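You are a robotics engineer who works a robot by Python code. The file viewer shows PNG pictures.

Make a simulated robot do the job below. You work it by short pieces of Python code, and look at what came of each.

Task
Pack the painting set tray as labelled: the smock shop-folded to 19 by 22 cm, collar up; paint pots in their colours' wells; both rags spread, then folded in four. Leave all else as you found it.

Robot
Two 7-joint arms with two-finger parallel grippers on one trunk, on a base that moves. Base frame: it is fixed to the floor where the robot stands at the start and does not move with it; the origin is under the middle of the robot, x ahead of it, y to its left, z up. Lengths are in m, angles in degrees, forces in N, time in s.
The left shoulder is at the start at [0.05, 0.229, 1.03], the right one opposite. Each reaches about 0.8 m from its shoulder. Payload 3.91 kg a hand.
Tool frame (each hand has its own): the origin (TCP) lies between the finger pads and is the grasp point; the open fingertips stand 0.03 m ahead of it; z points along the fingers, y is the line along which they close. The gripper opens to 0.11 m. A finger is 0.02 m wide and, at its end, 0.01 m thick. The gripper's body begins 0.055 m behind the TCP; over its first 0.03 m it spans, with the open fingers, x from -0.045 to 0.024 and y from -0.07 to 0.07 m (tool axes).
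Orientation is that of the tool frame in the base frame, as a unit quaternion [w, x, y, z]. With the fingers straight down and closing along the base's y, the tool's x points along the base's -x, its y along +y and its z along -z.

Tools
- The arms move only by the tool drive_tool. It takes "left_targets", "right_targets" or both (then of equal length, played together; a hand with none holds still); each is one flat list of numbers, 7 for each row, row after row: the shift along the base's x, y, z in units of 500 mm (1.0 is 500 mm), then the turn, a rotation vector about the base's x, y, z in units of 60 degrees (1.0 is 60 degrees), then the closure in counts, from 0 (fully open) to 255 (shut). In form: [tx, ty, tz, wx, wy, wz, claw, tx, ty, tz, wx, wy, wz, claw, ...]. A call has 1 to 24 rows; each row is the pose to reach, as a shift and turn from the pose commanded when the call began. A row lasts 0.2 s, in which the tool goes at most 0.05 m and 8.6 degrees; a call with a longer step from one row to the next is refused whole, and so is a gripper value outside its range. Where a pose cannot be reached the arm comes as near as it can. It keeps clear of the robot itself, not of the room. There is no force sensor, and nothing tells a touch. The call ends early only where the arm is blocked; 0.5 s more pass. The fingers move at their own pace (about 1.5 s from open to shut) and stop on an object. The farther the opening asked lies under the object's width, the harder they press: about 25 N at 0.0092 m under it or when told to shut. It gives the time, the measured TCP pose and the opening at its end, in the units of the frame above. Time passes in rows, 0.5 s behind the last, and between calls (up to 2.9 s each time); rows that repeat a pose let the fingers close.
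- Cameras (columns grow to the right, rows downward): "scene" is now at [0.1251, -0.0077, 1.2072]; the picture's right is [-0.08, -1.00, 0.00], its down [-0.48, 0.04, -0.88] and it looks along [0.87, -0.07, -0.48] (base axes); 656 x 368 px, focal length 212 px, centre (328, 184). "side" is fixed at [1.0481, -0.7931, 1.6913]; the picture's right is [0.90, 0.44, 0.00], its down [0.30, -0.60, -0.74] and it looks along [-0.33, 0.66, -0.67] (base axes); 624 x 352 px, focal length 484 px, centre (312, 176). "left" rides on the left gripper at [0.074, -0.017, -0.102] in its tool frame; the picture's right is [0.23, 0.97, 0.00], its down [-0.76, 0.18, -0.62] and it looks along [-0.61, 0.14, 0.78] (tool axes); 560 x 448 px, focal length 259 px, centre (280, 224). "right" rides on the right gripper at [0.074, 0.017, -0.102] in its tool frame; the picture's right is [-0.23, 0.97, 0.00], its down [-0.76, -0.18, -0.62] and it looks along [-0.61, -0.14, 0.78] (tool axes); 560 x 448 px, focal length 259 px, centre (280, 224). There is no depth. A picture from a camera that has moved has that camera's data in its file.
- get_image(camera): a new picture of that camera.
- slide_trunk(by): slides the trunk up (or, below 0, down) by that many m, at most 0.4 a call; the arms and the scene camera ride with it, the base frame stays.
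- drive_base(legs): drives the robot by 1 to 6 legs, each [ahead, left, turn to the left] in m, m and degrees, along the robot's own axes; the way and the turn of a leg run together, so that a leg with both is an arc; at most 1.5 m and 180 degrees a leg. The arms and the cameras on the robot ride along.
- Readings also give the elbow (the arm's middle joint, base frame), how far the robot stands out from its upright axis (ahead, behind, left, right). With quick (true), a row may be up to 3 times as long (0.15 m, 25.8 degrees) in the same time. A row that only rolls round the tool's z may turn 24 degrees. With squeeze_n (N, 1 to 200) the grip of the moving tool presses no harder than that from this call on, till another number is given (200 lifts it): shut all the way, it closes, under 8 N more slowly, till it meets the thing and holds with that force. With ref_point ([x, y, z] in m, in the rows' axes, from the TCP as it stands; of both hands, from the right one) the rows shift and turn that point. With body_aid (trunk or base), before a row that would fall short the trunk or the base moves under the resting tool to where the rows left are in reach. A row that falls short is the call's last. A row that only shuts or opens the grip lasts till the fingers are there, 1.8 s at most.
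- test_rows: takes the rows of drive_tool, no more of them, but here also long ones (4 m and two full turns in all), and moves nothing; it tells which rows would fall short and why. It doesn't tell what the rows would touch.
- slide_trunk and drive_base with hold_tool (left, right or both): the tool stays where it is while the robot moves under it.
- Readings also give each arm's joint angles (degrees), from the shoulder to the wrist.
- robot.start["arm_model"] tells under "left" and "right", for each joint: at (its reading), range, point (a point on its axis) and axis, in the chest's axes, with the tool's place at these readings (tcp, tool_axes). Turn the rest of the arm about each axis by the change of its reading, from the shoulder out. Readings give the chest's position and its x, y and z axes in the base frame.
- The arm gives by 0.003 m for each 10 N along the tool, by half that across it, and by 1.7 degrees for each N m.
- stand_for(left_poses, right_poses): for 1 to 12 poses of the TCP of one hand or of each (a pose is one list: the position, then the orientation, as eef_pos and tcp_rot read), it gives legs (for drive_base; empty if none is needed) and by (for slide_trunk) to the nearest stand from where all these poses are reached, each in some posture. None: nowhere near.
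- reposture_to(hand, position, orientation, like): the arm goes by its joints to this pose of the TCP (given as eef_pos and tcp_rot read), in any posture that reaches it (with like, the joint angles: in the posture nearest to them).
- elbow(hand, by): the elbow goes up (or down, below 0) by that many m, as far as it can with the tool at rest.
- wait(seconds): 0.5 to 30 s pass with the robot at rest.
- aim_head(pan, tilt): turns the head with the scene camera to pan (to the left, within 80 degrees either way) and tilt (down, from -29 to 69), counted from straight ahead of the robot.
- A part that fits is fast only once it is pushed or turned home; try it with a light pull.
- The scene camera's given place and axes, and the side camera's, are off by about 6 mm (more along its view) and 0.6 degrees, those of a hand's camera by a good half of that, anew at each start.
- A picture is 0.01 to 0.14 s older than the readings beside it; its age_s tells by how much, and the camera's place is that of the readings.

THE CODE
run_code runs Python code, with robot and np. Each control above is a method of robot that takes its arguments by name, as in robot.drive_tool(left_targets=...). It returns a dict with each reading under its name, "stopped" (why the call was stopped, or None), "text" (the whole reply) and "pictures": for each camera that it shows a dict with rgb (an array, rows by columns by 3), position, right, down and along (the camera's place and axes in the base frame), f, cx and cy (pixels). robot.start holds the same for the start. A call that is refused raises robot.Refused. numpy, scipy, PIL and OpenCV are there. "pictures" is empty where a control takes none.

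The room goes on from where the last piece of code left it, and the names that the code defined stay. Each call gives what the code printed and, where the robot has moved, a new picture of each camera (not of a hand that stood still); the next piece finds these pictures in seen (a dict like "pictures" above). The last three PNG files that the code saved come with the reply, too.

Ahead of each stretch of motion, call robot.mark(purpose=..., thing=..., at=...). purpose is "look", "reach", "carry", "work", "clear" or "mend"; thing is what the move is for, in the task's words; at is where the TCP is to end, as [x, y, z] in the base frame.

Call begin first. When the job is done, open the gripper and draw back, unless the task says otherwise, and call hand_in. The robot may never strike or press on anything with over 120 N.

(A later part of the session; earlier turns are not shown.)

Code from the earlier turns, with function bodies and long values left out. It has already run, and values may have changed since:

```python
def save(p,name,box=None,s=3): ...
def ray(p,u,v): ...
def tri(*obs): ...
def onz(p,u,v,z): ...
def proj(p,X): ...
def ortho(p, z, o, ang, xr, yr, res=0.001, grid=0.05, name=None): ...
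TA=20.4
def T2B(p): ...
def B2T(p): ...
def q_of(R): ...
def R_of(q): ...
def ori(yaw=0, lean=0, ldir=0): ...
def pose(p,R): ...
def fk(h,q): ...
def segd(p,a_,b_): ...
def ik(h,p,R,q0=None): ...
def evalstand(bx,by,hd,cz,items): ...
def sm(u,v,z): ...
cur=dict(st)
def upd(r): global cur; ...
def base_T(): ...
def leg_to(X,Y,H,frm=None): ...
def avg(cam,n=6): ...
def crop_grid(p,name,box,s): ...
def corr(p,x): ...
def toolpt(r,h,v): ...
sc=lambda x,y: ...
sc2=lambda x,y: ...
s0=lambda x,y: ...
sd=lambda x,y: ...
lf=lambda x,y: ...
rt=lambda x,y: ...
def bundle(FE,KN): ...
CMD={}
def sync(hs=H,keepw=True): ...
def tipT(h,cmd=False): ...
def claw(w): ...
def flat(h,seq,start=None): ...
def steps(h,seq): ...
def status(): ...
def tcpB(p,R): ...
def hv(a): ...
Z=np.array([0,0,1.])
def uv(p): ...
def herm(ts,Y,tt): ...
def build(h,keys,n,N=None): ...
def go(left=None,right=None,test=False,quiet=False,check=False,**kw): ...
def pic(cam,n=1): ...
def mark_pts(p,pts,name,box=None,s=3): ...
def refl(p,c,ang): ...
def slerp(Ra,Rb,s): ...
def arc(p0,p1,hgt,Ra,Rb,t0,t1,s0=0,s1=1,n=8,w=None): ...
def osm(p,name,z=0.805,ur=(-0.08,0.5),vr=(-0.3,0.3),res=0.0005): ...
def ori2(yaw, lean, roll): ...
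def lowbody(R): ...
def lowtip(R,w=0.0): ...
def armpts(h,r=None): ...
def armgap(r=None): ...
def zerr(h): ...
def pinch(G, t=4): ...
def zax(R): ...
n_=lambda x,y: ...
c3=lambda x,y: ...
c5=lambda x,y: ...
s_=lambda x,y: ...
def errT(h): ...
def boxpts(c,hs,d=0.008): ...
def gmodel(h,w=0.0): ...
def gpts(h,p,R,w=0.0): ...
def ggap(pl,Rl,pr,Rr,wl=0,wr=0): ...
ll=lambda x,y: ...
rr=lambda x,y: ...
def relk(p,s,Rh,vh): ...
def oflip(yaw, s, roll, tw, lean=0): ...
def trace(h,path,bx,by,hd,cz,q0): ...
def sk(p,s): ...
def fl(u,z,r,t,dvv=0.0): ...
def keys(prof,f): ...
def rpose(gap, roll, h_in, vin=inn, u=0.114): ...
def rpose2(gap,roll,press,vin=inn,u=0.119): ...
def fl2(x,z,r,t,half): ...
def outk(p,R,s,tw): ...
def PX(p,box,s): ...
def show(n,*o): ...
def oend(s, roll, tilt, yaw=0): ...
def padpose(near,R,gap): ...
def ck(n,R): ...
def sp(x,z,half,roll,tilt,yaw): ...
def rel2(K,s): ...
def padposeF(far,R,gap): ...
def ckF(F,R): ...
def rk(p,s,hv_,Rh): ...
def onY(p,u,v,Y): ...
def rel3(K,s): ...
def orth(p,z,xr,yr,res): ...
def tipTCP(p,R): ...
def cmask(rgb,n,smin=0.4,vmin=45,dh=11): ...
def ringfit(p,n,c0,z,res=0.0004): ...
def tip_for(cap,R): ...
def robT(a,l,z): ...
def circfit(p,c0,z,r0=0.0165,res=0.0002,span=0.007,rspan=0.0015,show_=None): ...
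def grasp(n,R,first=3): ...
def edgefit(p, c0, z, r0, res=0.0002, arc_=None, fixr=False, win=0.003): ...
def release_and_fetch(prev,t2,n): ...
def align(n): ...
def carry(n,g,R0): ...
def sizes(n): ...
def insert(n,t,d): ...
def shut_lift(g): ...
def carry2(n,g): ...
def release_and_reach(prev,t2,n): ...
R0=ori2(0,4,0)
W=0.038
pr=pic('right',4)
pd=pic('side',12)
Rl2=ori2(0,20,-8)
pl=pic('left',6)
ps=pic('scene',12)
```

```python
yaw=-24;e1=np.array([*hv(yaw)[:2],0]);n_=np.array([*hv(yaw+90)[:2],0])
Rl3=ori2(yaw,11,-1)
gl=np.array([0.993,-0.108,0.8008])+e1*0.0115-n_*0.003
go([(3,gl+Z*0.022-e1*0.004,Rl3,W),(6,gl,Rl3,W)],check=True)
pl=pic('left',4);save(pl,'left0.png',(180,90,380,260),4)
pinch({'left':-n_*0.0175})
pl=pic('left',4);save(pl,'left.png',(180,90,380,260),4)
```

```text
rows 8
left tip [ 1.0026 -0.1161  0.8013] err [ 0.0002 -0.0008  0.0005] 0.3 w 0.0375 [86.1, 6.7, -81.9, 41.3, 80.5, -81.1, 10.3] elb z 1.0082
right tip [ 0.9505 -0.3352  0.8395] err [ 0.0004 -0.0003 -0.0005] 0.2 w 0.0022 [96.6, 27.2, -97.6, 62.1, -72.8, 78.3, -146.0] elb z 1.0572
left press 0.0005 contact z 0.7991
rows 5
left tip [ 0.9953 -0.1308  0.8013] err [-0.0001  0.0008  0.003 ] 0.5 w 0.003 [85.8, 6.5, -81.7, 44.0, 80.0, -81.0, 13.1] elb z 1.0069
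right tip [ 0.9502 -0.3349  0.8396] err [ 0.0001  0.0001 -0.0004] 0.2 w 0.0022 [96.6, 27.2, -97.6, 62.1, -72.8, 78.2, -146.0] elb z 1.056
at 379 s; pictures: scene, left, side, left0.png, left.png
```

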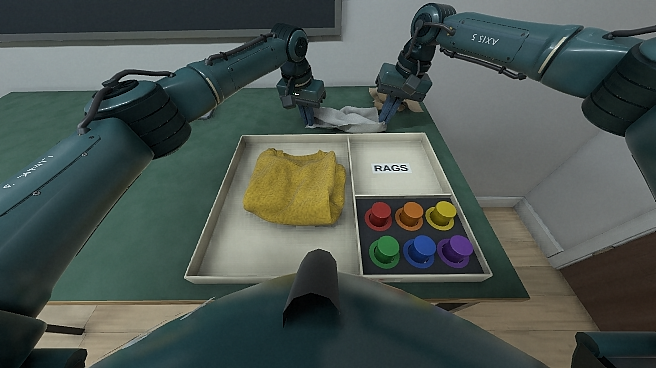

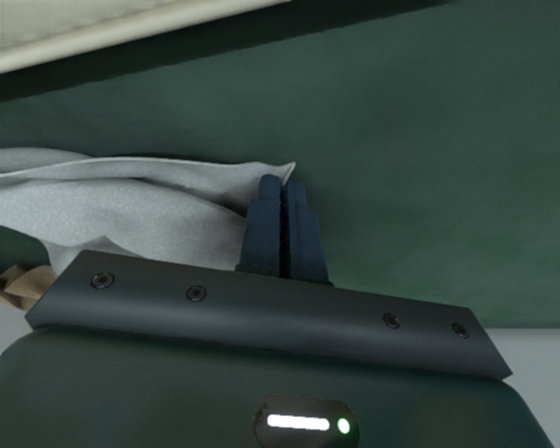

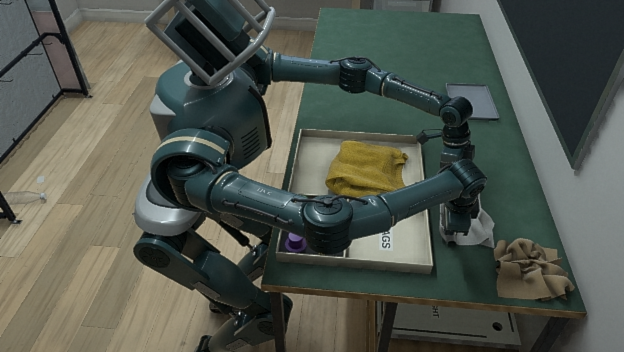

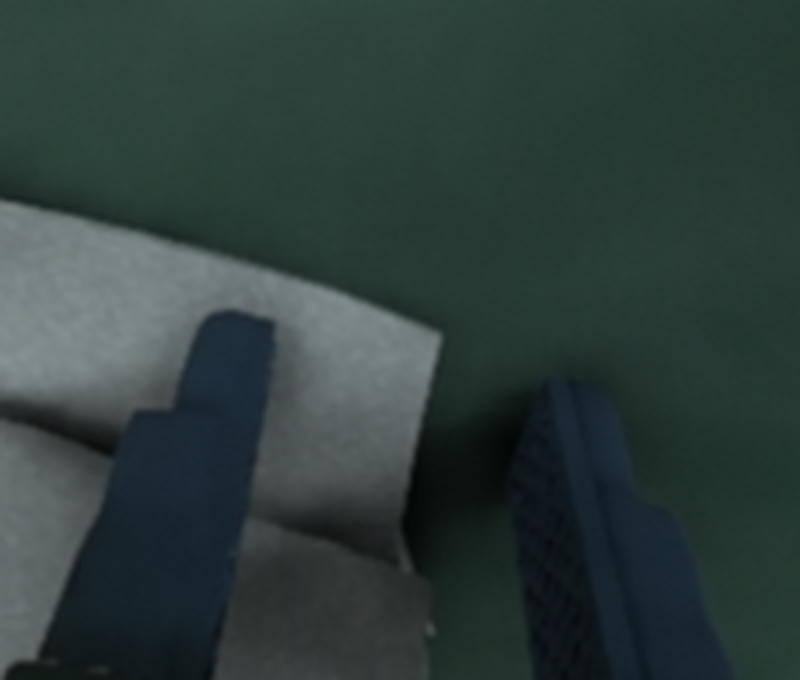

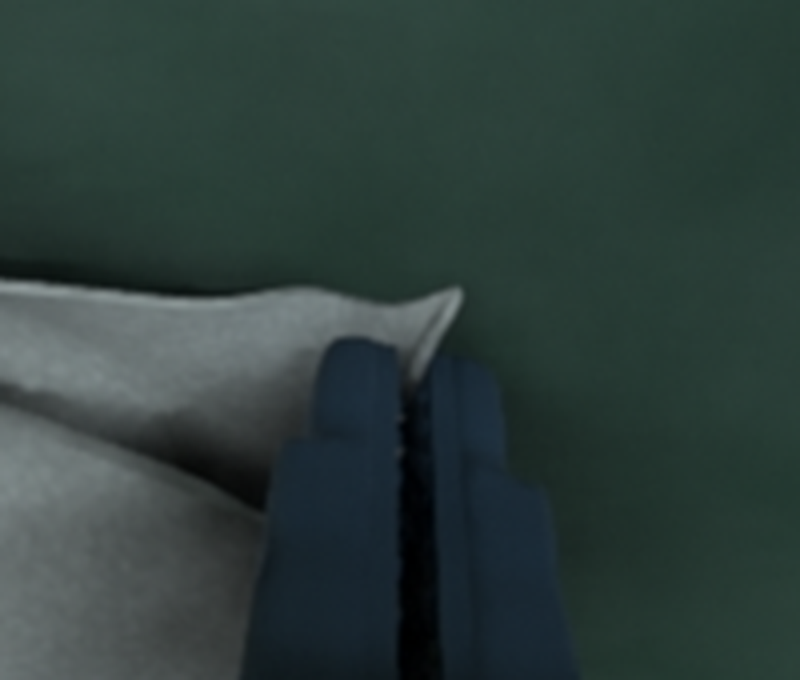

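```python
robot.mark(purpose='carry',thing='white rag',at=tcpB(np.array([0.61,0.44,0.81]),R0))
def two(x,y,z,half,lean,roll,yaw=0): return (np.array([x,y+half,z]),ori2(yaw,lean,-roll)),(np.array([x,y-half,z+0.004]),ori2(yaw,lean,roll))
KL,KR=keys([(4,0.965,-0.228,0.89,0.105,6,15),(8,0.945,-0.215,1.02,0.107,8,25),(11,0.895,-0.20,1.11,0.108,8,33),(14,0.80,-0.19,1.14,0.108,6,36)],two)
go(KL,KR,check=True)
ps=pic('scene',8);pd=pic('side',8);save(ps,'scene.png',(220,0,440,170),5);save(pd,'side.png',(340,60,500,260),5)
```

```text
rows 15
left tip [ 0.8005 -0.0822  1.1399] err [ 0.0005 -0.0003 -0.    ] 0.3 w 0.0025 [105.5, 36.6, -55.4, 84.1, 115.4, -100.0, 64.6] elb z 1.1061
right tip [ 0.8008 -0.2984  1.1437] err [ 0.0008 -0.0005 -0.0003] 0.2 w 0.0013 [120.8, 41.6, -79.3, 83.5, -50.7, 89.3, -122.4] elb z 1.1541
at 384 s; pictures: scene, right, left, side, scene.png, side.png
```

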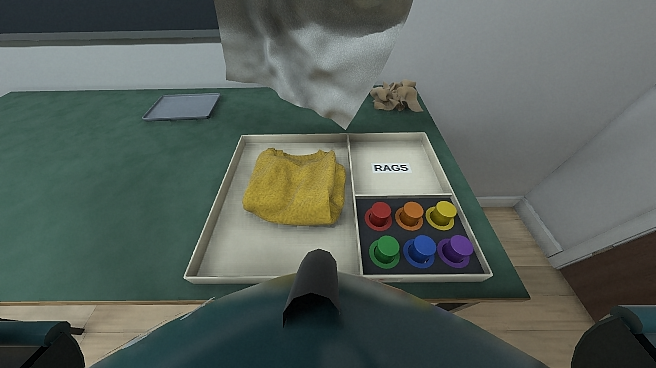

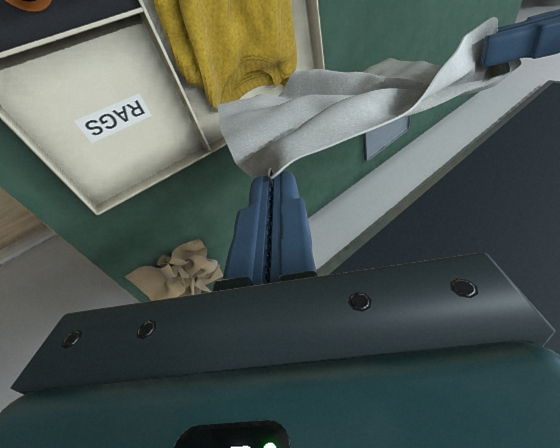

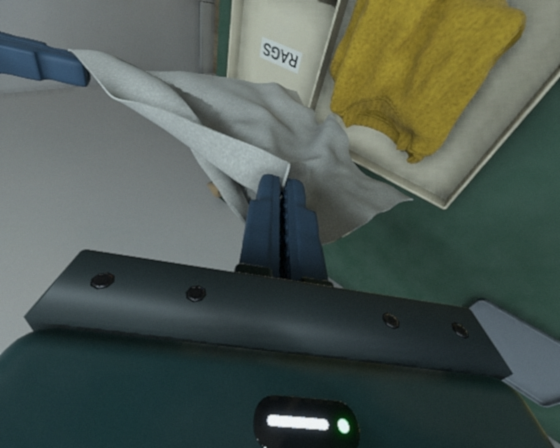

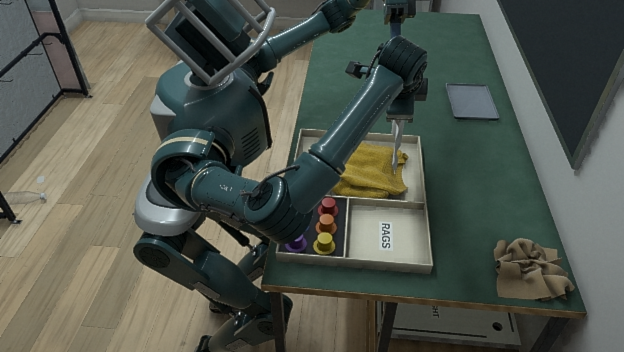

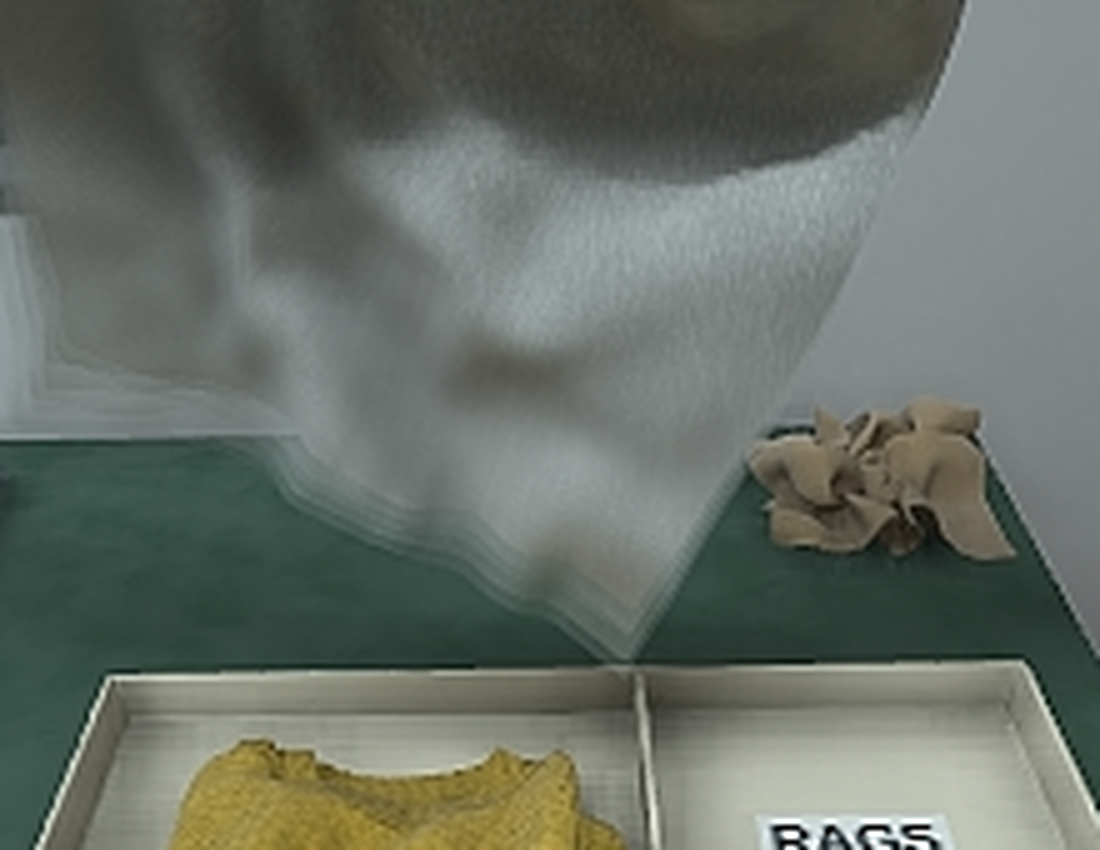

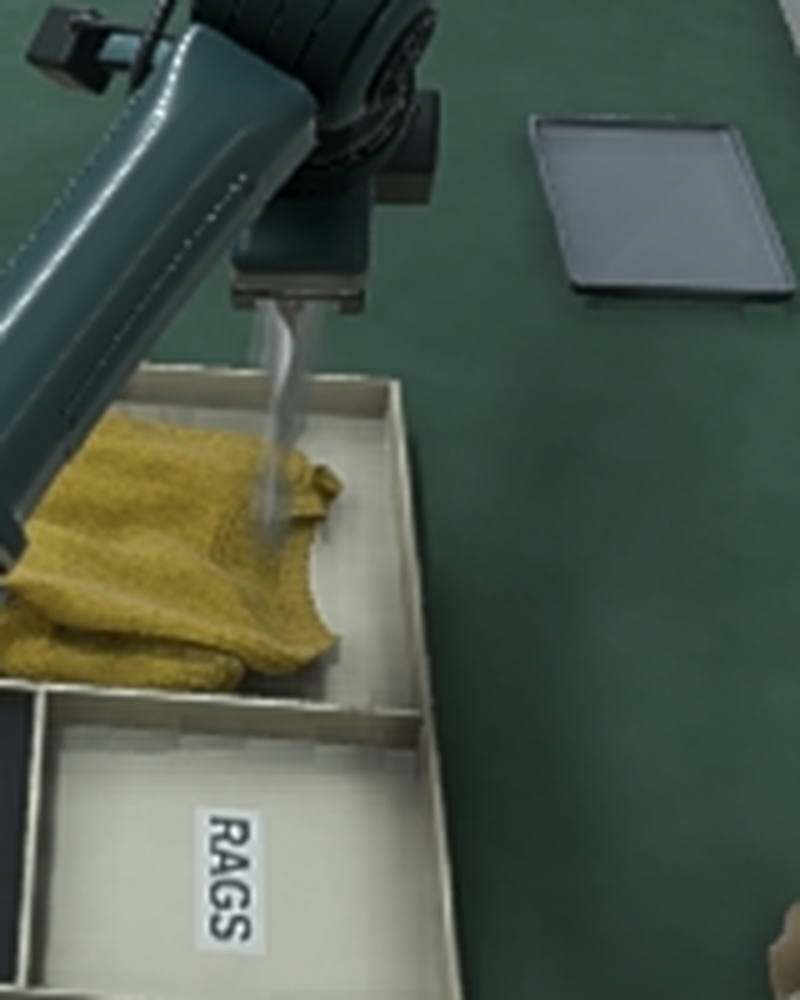

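```python
pr=pic('right',2);pl=pic('left',2);ps=pic('scene',1)
save(pr,'right.png',(360,0,560,160),5);save(pl,'left.png',(60,30,420,280),3)
def onX(p,u,v,X):
    o,d=ray(p,u,v);oT=B2T(o);dT=B2T(d);return oT+dT*(X-oT[0])/dT[0]
save(ps,'scene.png',(200,0,440,150),4);print(cur['clock'])
```

```text
382.3
at 385 s; pictures: right.png, left.png, scene.png
```

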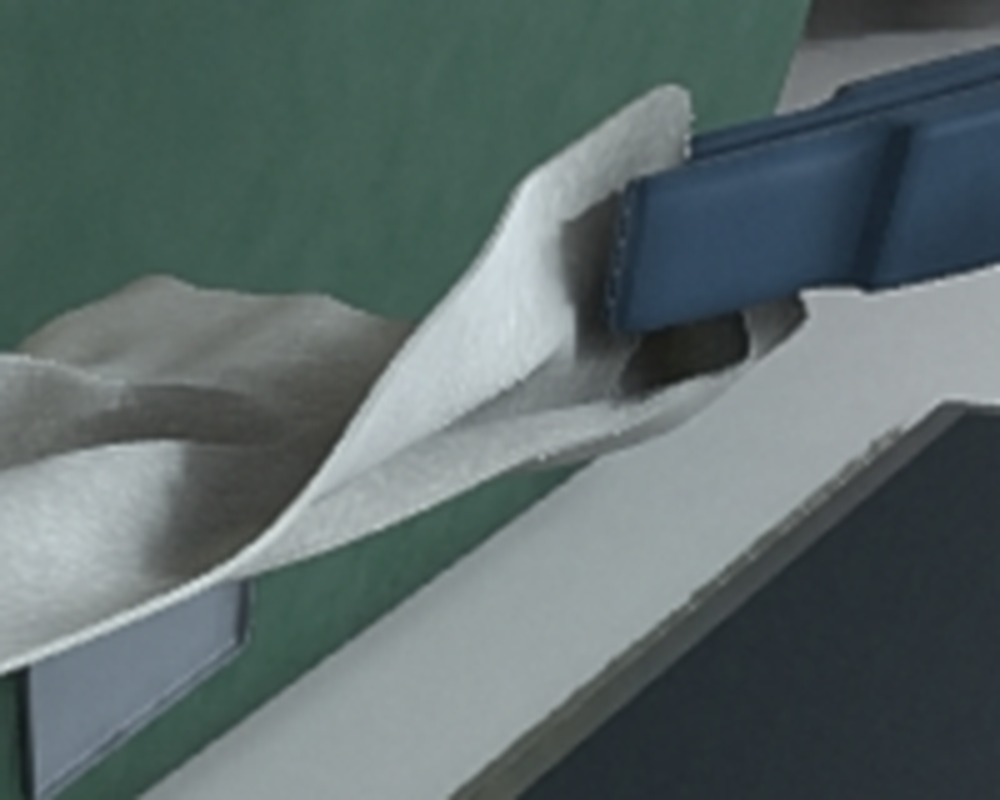

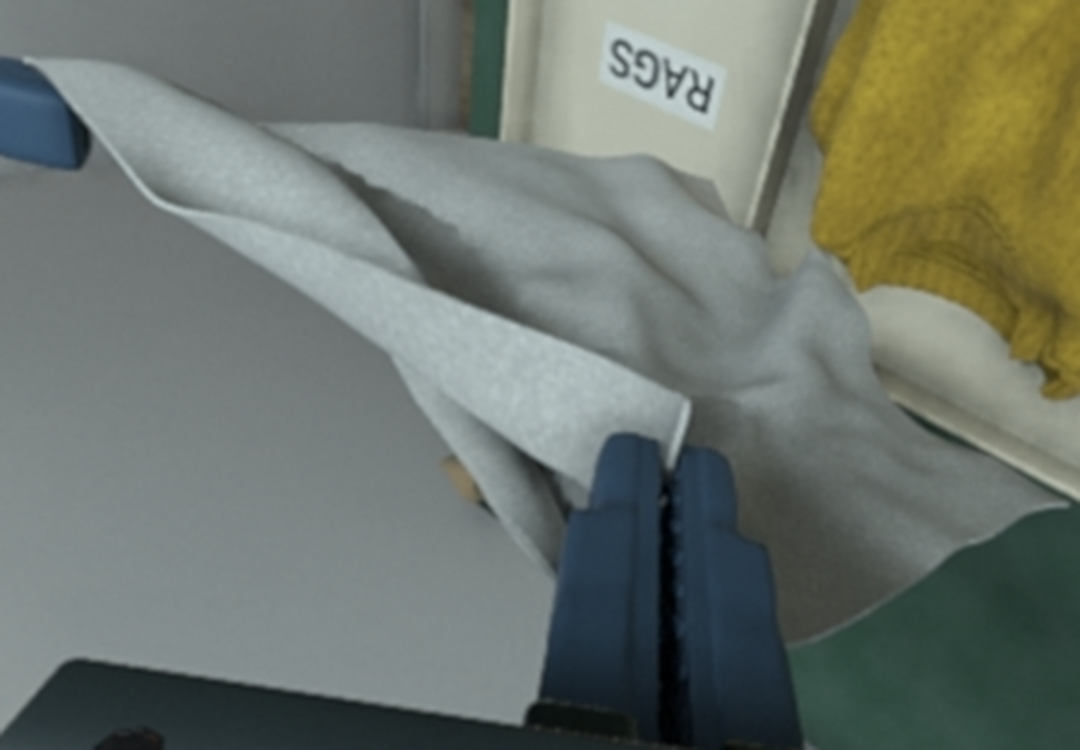

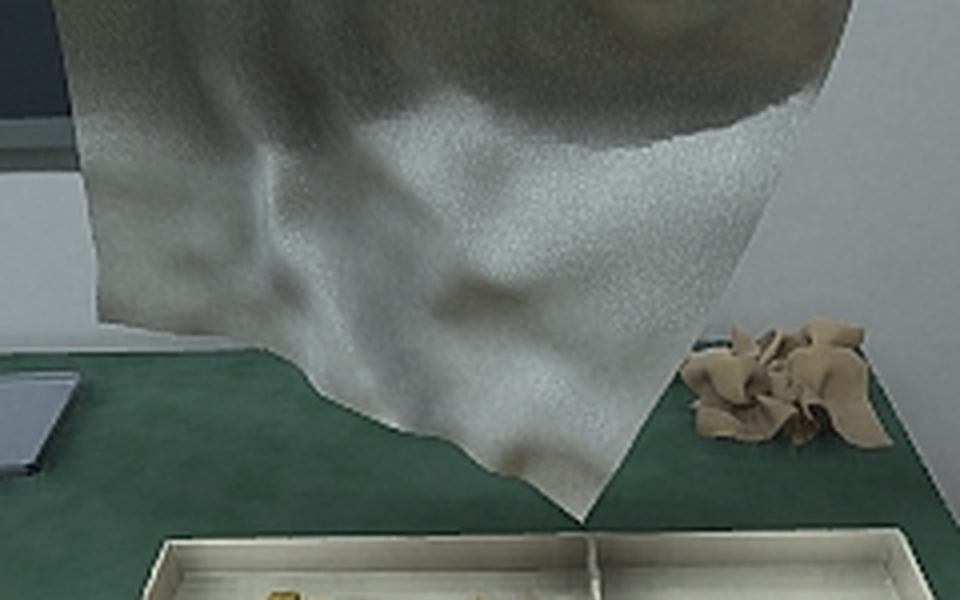

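```python
print('bottom corner',onX(ps,200+583/4,522/4,0.80),'left corner',onX(ps,200+98/4,322/4,0.80))
r=upd(robot.drive_base(legs=[leg_to(0.28,0.29,0)]));print(r['stopped']);sync();status();print(base_T())
```

```text
bottom corner [ 0.8    -0.2214  0.9186] left corner [ 0.8    -0.0269  1.0159]
None
left tip [0.7314 0.3999 1.1397] err [0. 0. 0.] 0.0 w 0.0025 [105.5, 36.5, -55.4, 84.0, 115.4, -100.0, 64.5] elb z 1.106
right tip [0.7305 0.1837 1.1433] err [0. 0. 0.] 0.0 w 0.0013 [120.8, 41.6, -79.3, 83.7, -50.6, 89.3, -122.3] elb z 1.154
[0.2773 0.2906 0.    ]
at 390 s; pictures: scene, right, left, side
```

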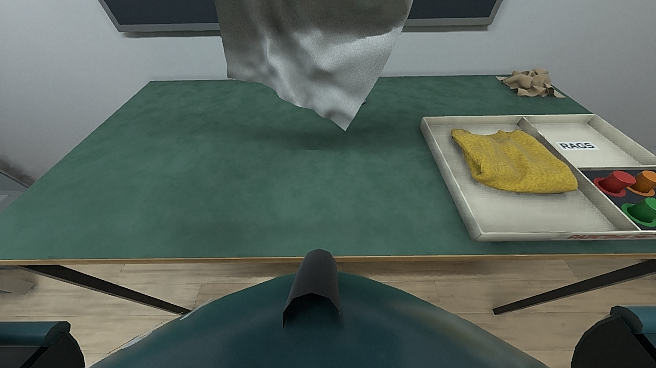

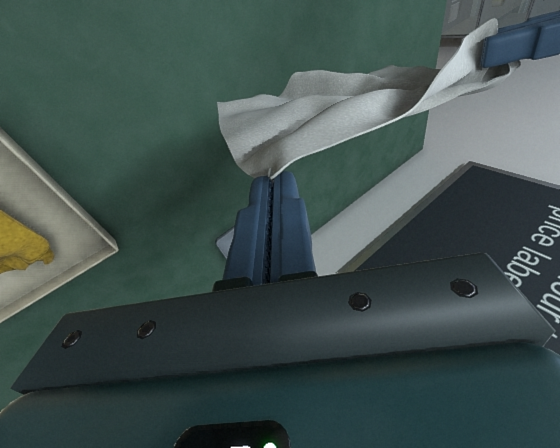

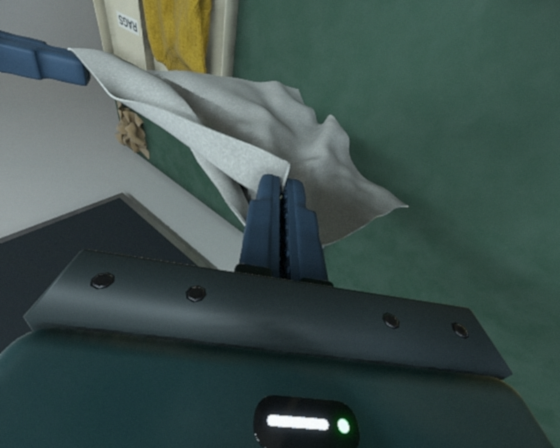

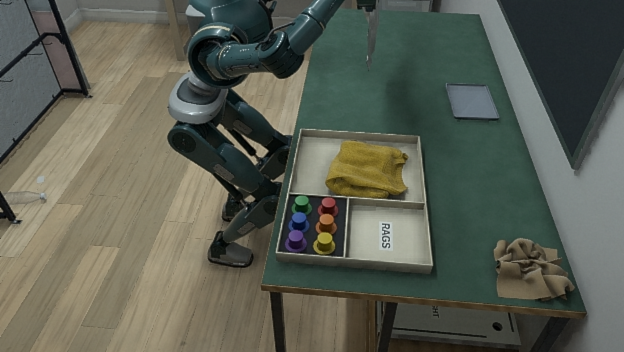

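```python
KL=[(6,np.array([0.875,0.428,1.0]),ori2(0,8,-32),0),(9,np.array([0.855,0.43,0.925]),ori2(0,4,-28),0),(13,np.array([0.78,0.43,0.855]),ori2(0,0,-22),0),(17,np.array([0.705,0.43,0.812]),ori2(0,0,-18),0)]
KR=[(6,np.array([0.875,0.23,1.07]),ori2(0,8,32),0),(9,np.array([0.838,0.232,0.995]),ori2(0,4,28),0),(13,np.array([0.72,0.232,0.89]),ori2(0,0,22),0),(17,np.array([0.622,0.234,0.815]),ori2(0,0,18),0)]
for a,b in zip(KL,KR): print(np.linalg.norm(a[1]-b[1]))
robot.mark(purpose='work',thing='white rag',at=tcpB(KL[-1][1],KL[-1][2]))
KL+=[(19,np.array([0.70,0.433,0.812]),ori2(0,0,-18),0.026),(23,np.array([0.675,0.45,0.885]),ori2(0,0,-3),0.038)]
go(KL,KR,check=True)
pl=pic('left',4);ps=pic('scene',8)
ortho(pl,0.801,(0,0),TA,(0.58,0.92),(0.18,0.54),0.0004,0.05,'ol.png');ortho(ps,0.801,(0,0),TA,(0.58,0.92),(0.18,0.54),0.0004,0.05,'os.png')
```

```text
0.21000952359357422
0.2106964641373936
0.20983088428541688
0.21287085286623902
rows 23
left tip [0.675  0.4497 0.8849] err [ 0.     -0.0003 -0.0001] 0.1 w 0.0382 [88.0, 44.8, -72.3, 114.9, 96.7, -102.5, 70.9] elb z 1.0241
right tip [0.6217 0.2343 0.8149] err [-0.0003  0.0002 -0.0001] 0.2 w 0.0013 [101.3, 41.5, -102.6, 126.3, -83.9, 63.0, -97.1] elb z 1.0699
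at 395 s; pictures: scene, right, left, side, ol.png, os.png
```

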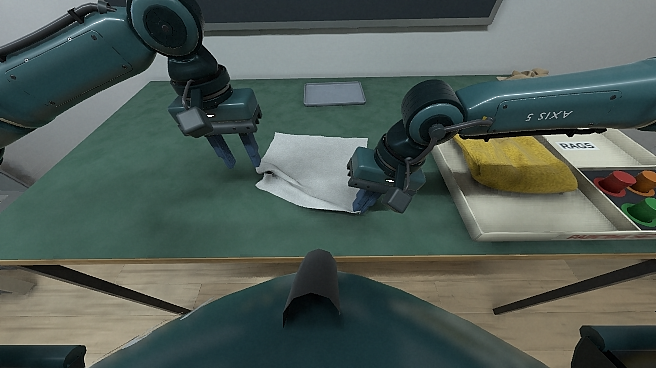

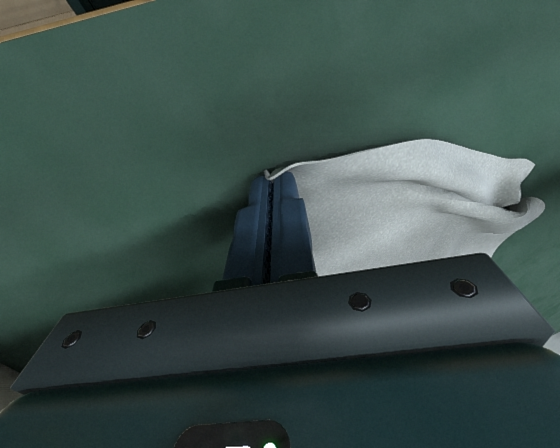

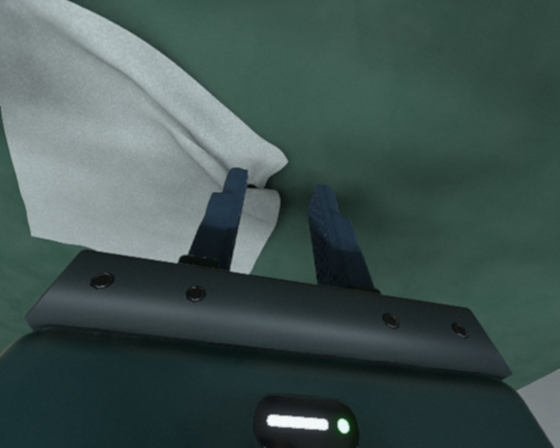

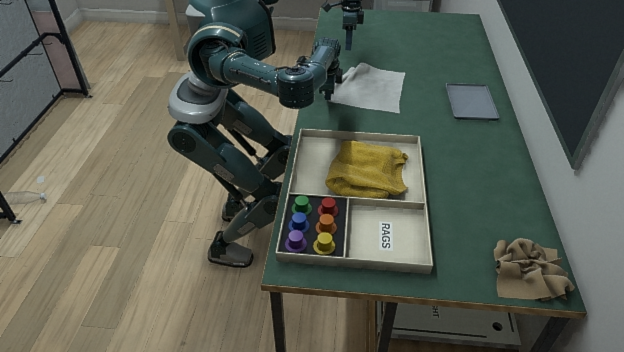

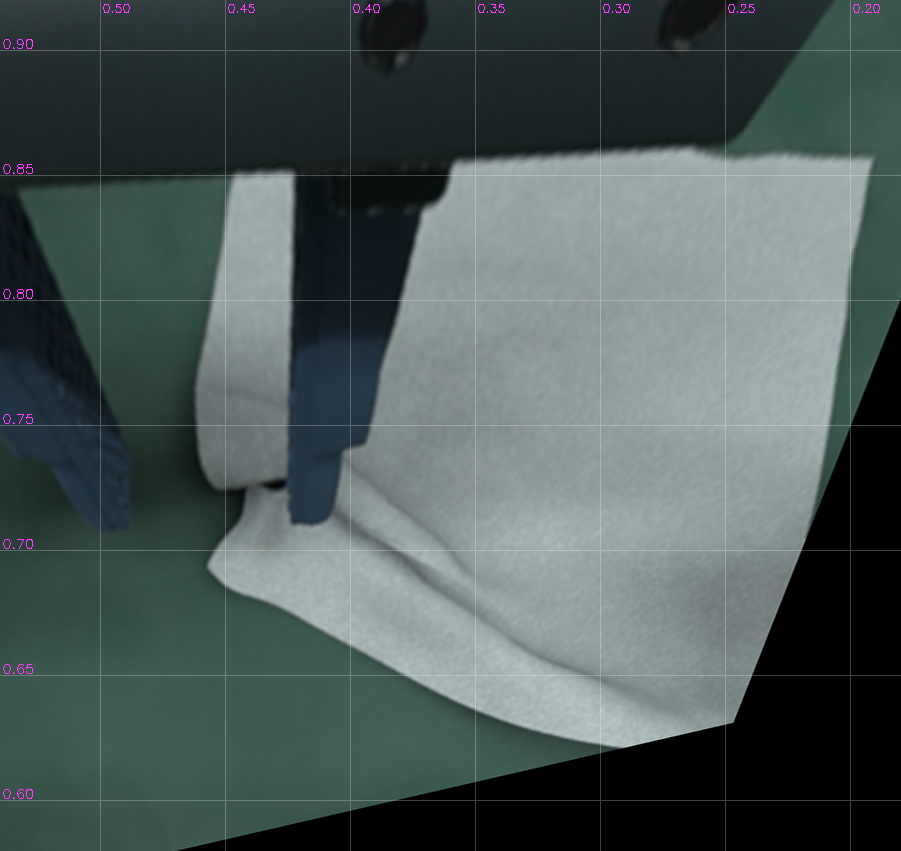

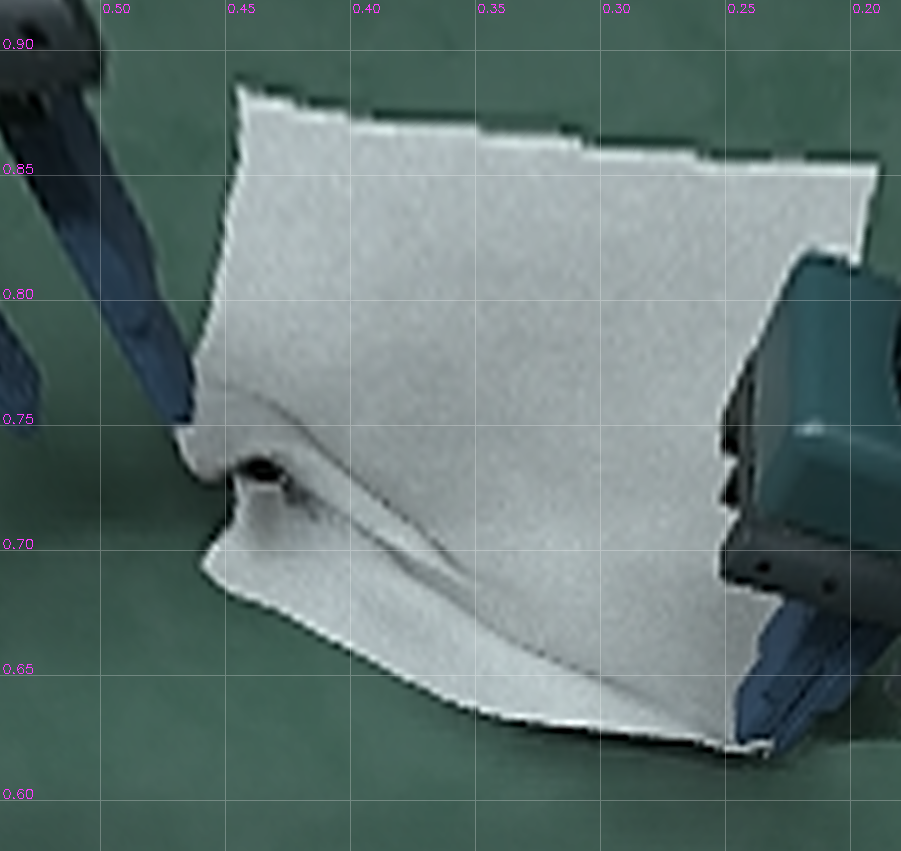

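```python
Rs=ori2(-15,-4,0)
a=np.array([0.690,0.428,0.8005]);b_=np.array([0.628,0.452,0.8003])
robot.mark(purpose='work',thing='white rag',at=tcpB(b_,Rs))
go([(4,a+np.array([-0.006,0,0.018]),Rs,0.004),(6,a,Rs,0.004)],check=True)
dz=zerr('left')-0.0010 if zerr('left')>0.0006 else -0.0012
go([(1,a+Z*dz+np.array([-0.002,0,0]),Rs,0.004),(7,b_+Z*dz,Rs,0.004)],check=True)
pl=pic('left',4);ps=pic('scene',8);pd=pic('side',8)
ortho(pl,0.801,(0,0),TA,(0.58,0.92),(0.18,0.54),0.0004,0.05,'ol.png');ortho(pd,0.801,(0,0),TA,(0.58,0.92),(0.18,0.54),0.0004,0.05,'od.png')
```

```text
rows 6
left tip [0.6899 0.4278 0.801 ] err [-0.0001 -0.0002  0.0005] 0.2 w 0.0032 [81.6, 37.7, -80.7, 108.1, 88.2, -98.4, 55.1] elb z 0.9912
right tip [0.6217 0.2343 0.815 ] err [-0.0004  0.0002 -0.    ] 0.2 w 0.0013 [101.4, 41.5, -102.5, 126.3, -83.9, 63.0, -97.1] elb z 1.0699
rows 7
left tip [0.6276 0.4515 0.8004] err [-0.0005 -0.0005  0.0013] 0.2 w 0.0035 [79.6, 46.3, -79.5, 123.6, 89.0, -98.2, 61.9] elb z 0.9881
right tip [0.6216 0.2342 0.815 ] err [-0.0004  0.0001 -0.    ] 0.3 w 0.0013 [101.4, 41.5, -102.5, 126.3, -83.9, 63.0, -97.1] elb z 1.0699
at 399 s; pictures: scene, left, side, ol.png, od.png
```

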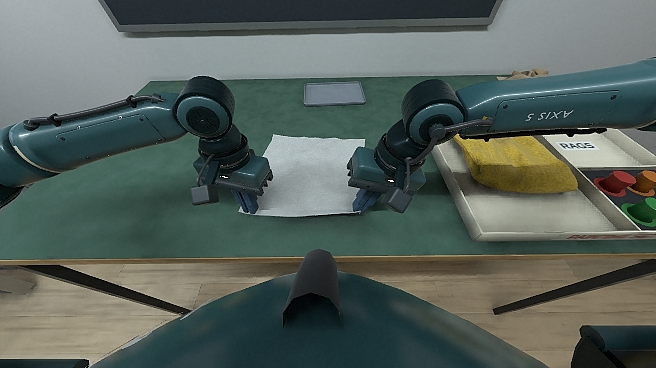

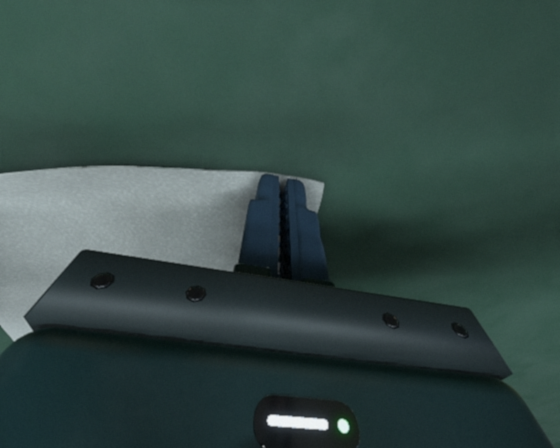

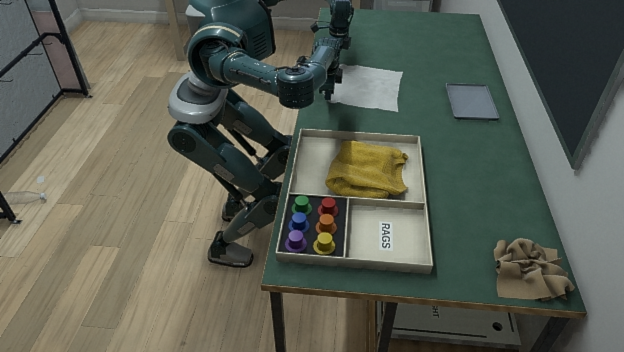

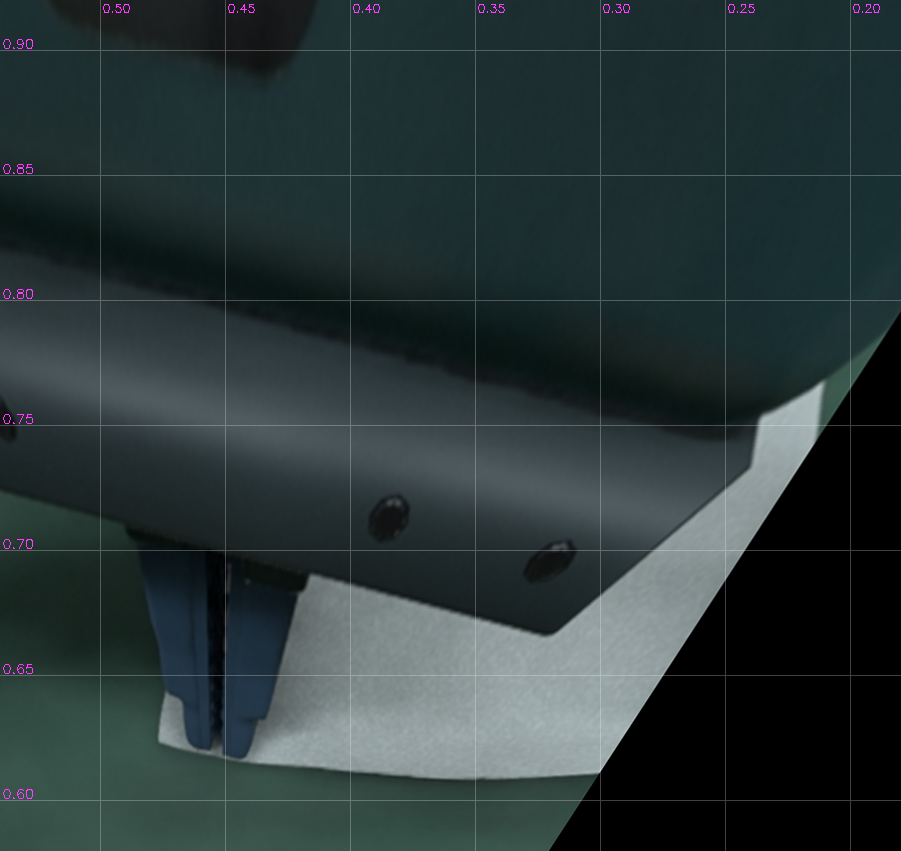

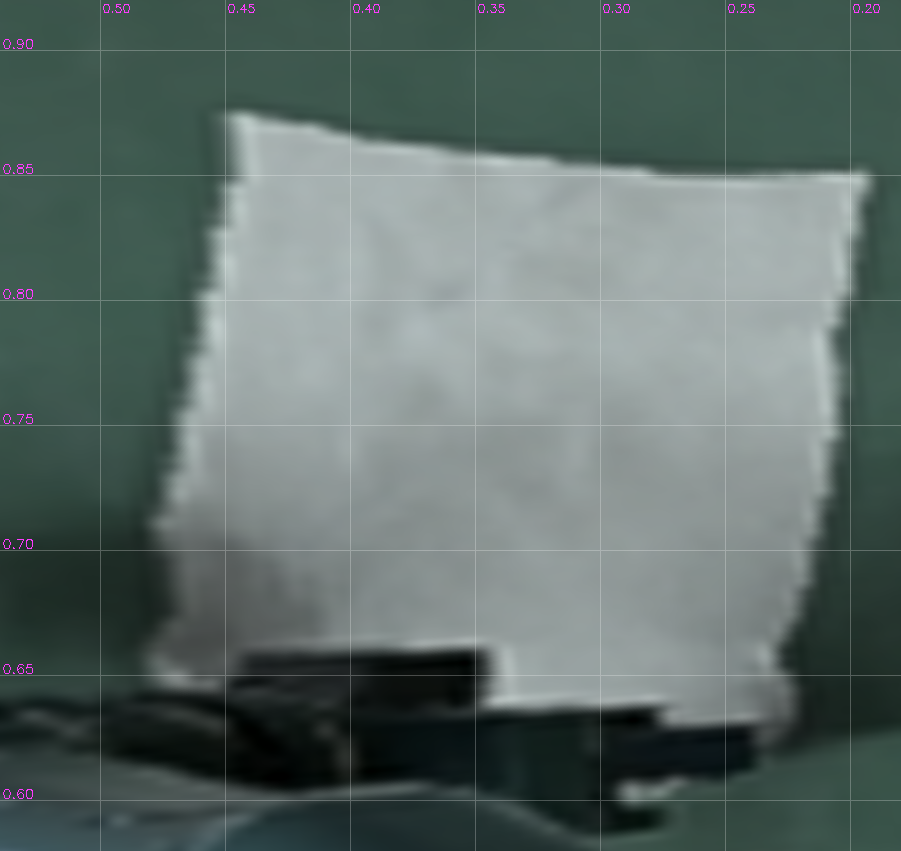

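```python
pL=tipT('left',1);pR=tipT('right',1);RrR=CMD['right'][1]
Rf=ori2(-96,0,0)
robot.mark(purpose='clear',thing='white rag',at=tcpB(np.array([0.87,0.432,0.87]),Rf))
KL=[(4,pL,Rs,0.004),(6,pL+Z*0.03,Rs,0.01),(11,np.array([0.72,0.45,0.90]),ori2(-50,0,0),0.038),(17,np.array([0.868,0.434,0.872]),Rf,0.038)]
q=pR+np.array([-0.009,-0.001,-0.004])
KR=[(2,q,RrR,0),(4,q+np.array([0,-0.006,0]),RrR,0.022),(6,q+np.array([0,-0.016,0.03]),ori2(-3,0,15),0.026),(11,np.array([0.70,0.20,0.905]),ori2(-48,0,6),0.038),(17,np.array([0.846,0.208,0.876]),Rf,0.038)]
go(KL,KR,check=True)
pl=pic('left',4);pr=pic('right',4);ps=pic('scene',8)
ortho(pl,0.801,(0,0),TA,(0.56,0.94),(0.15,0.54),0.0004,0.05,'ol.png');ortho(pr,0.804,(0,0),TA,(0.56,0.94),(0.15,0.54),0.0004,0.05,'or.png');ortho(ps,0.801,(0,0),TA,(0.56,0.94),(0.15,0.54),0.0004,0.05,'os.png')
```

```text
rows 23
left tip [0.8673 0.4337 0.8718] err [-0.0008 -0.0003 -0.0002] 0.2 w 0.0382 [92.4, 19.2, -80.5, 58.7, 86.5, -99.9, -56.8] elb z 1.041
right tip [0.8454 0.2085 0.876 ] err [-0.0006  0.0005  0.    ] 0.1 w 0.038 [107.4, 13.6, -108.4, 62.2, -68.4, 85.8, -39.1] elb z 1.1112
at 404 s; pictures: scene, right, left, side, ol.png, or.png, os.png
```

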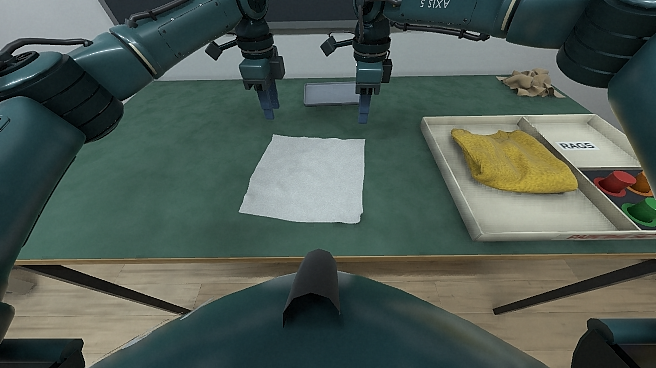

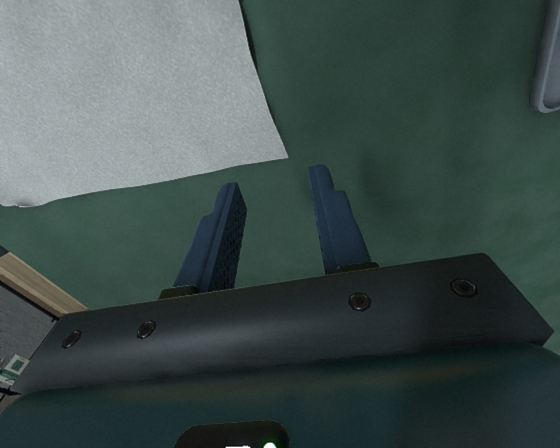

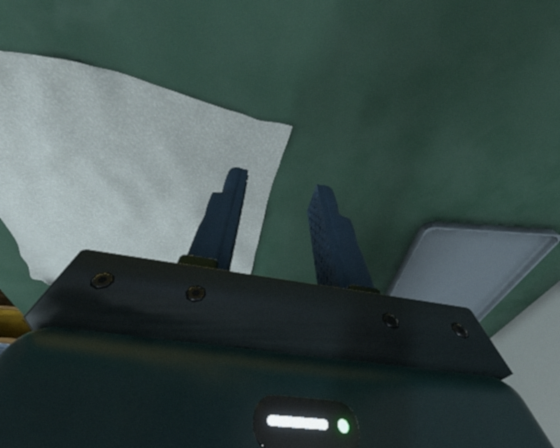

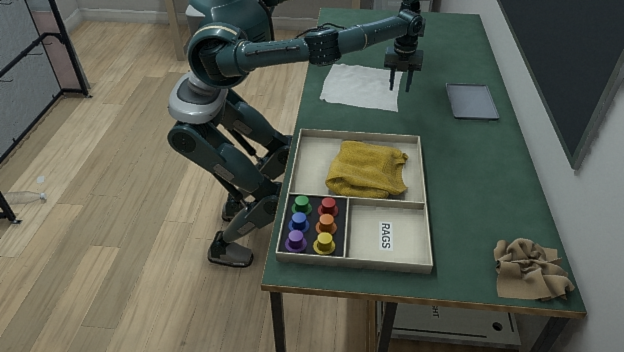

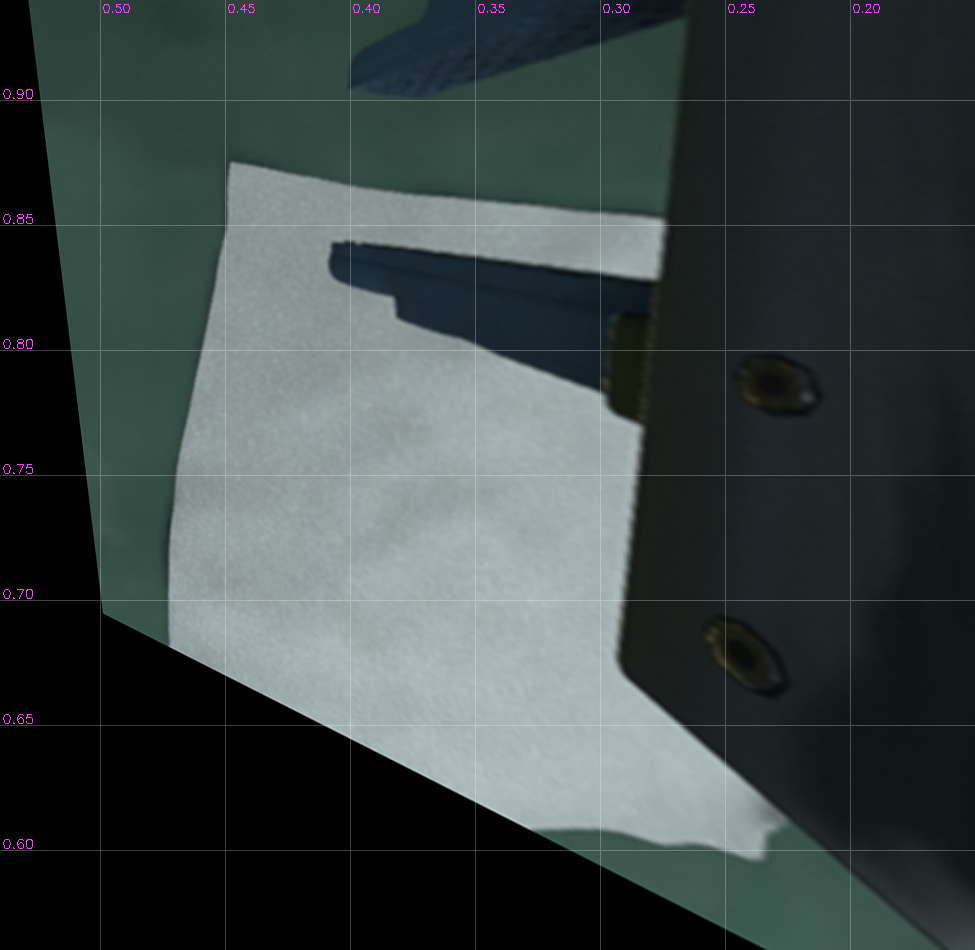

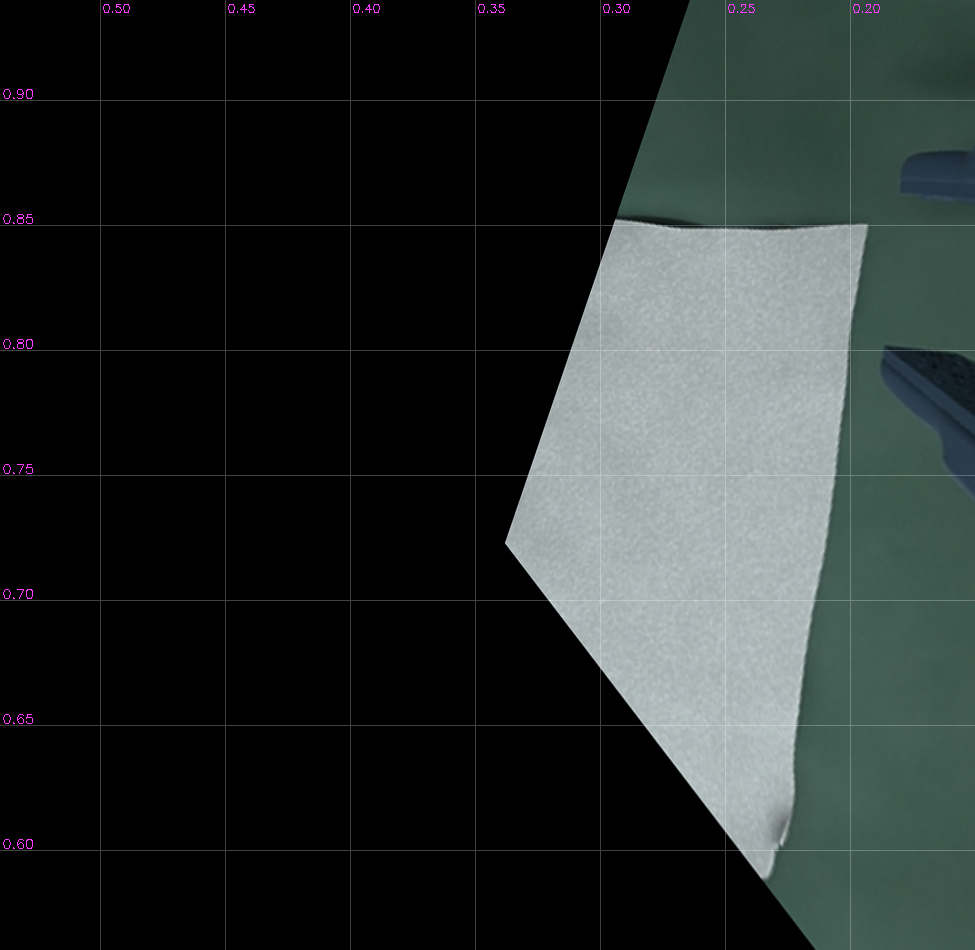

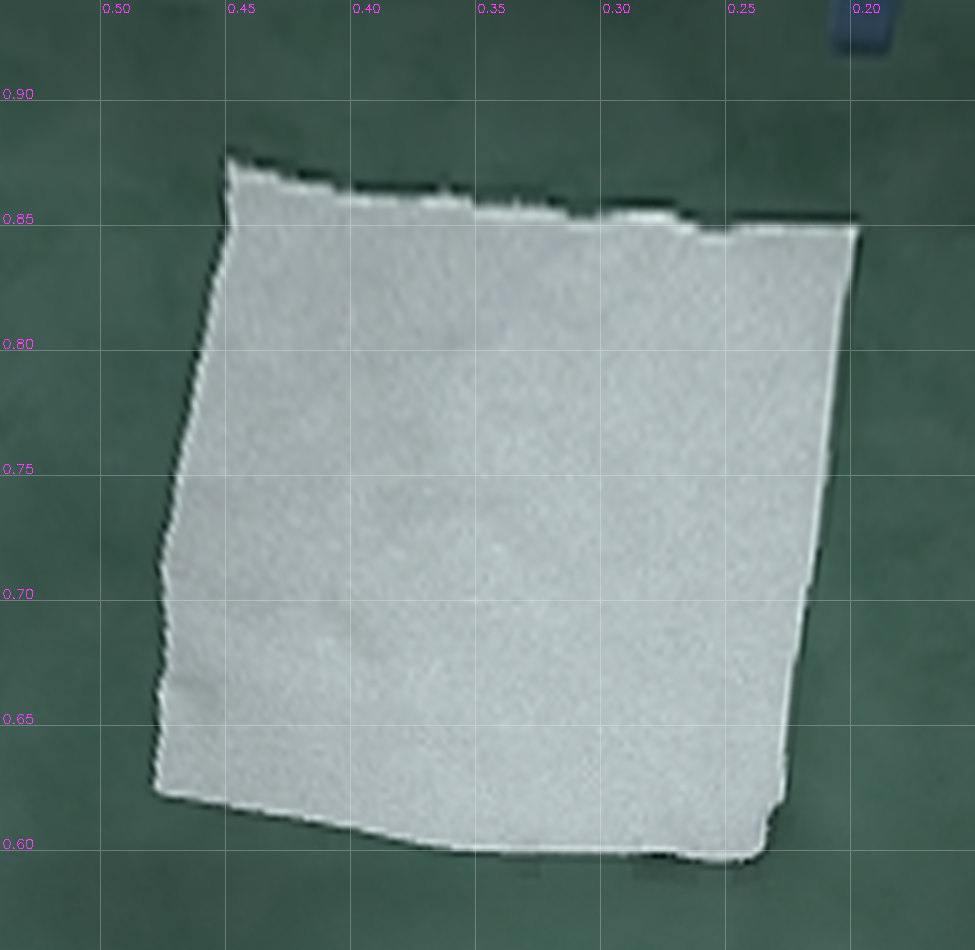

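```python
def V(a): return np.array([np.cos(np.radians(a)),np.sin(np.radians(a)),0.0])
RA=-6.5;u_=V(RA);v_=V(RA+90);Rf=ori2(RA-90,0,0)
FLc=np.array([0.875,0.448,0]);FRc=np.array([0.8505,0.193,0]);NLc=np.array([0.623,0.478,0]);NRc=np.array([0.594,0.224,0])
gl=FLc-v_*0.013-u_*0.003+Z*0.7995;gr=FRc+v_*0.013-u_*0.003+Z*0.8035
robot.mark(purpose='reach',thing='white rag',at=tcpB(gl,Rf))
go([(3,gl+Z*0.02,Rf,W),(6,gl,Rf,W)],[(3,gr+Z*0.02,Rf,W),(6,gr,Rf,W)],check=True,quiet=True)
pinch({'left':-u_*0.0175,'right':-u_*0.0175})
pl=pic('left',3);pr=pic('right',3);save(pl,'left.png',(200,110,360,240),4);save(pr,'right.png',(200,110,360,240),4)
```

```text
left press 0.0002 contact z 0.7997
right press 0.0015 contact z 0.8050
rows 5
left tip [0.8531 0.4367 0.7996] err [-0.0001 -0.0006  0.0026] 0.2 w 0.002 [85.4, 23.0, -83.0, 65.9, 84.1, -92.9, -54.1] elb z 1.0061
right tip [0.832  0.2087 0.8082] err [0.0003 0.0002 0.005 ] 0.4 w 0.003 [101.9, 16.1, -110.6, 69.2, -72.7, 78.0, -34.3] elb z 1.0829
at 407 s; pictures: scene, right, left, side, left.png, right.png
```

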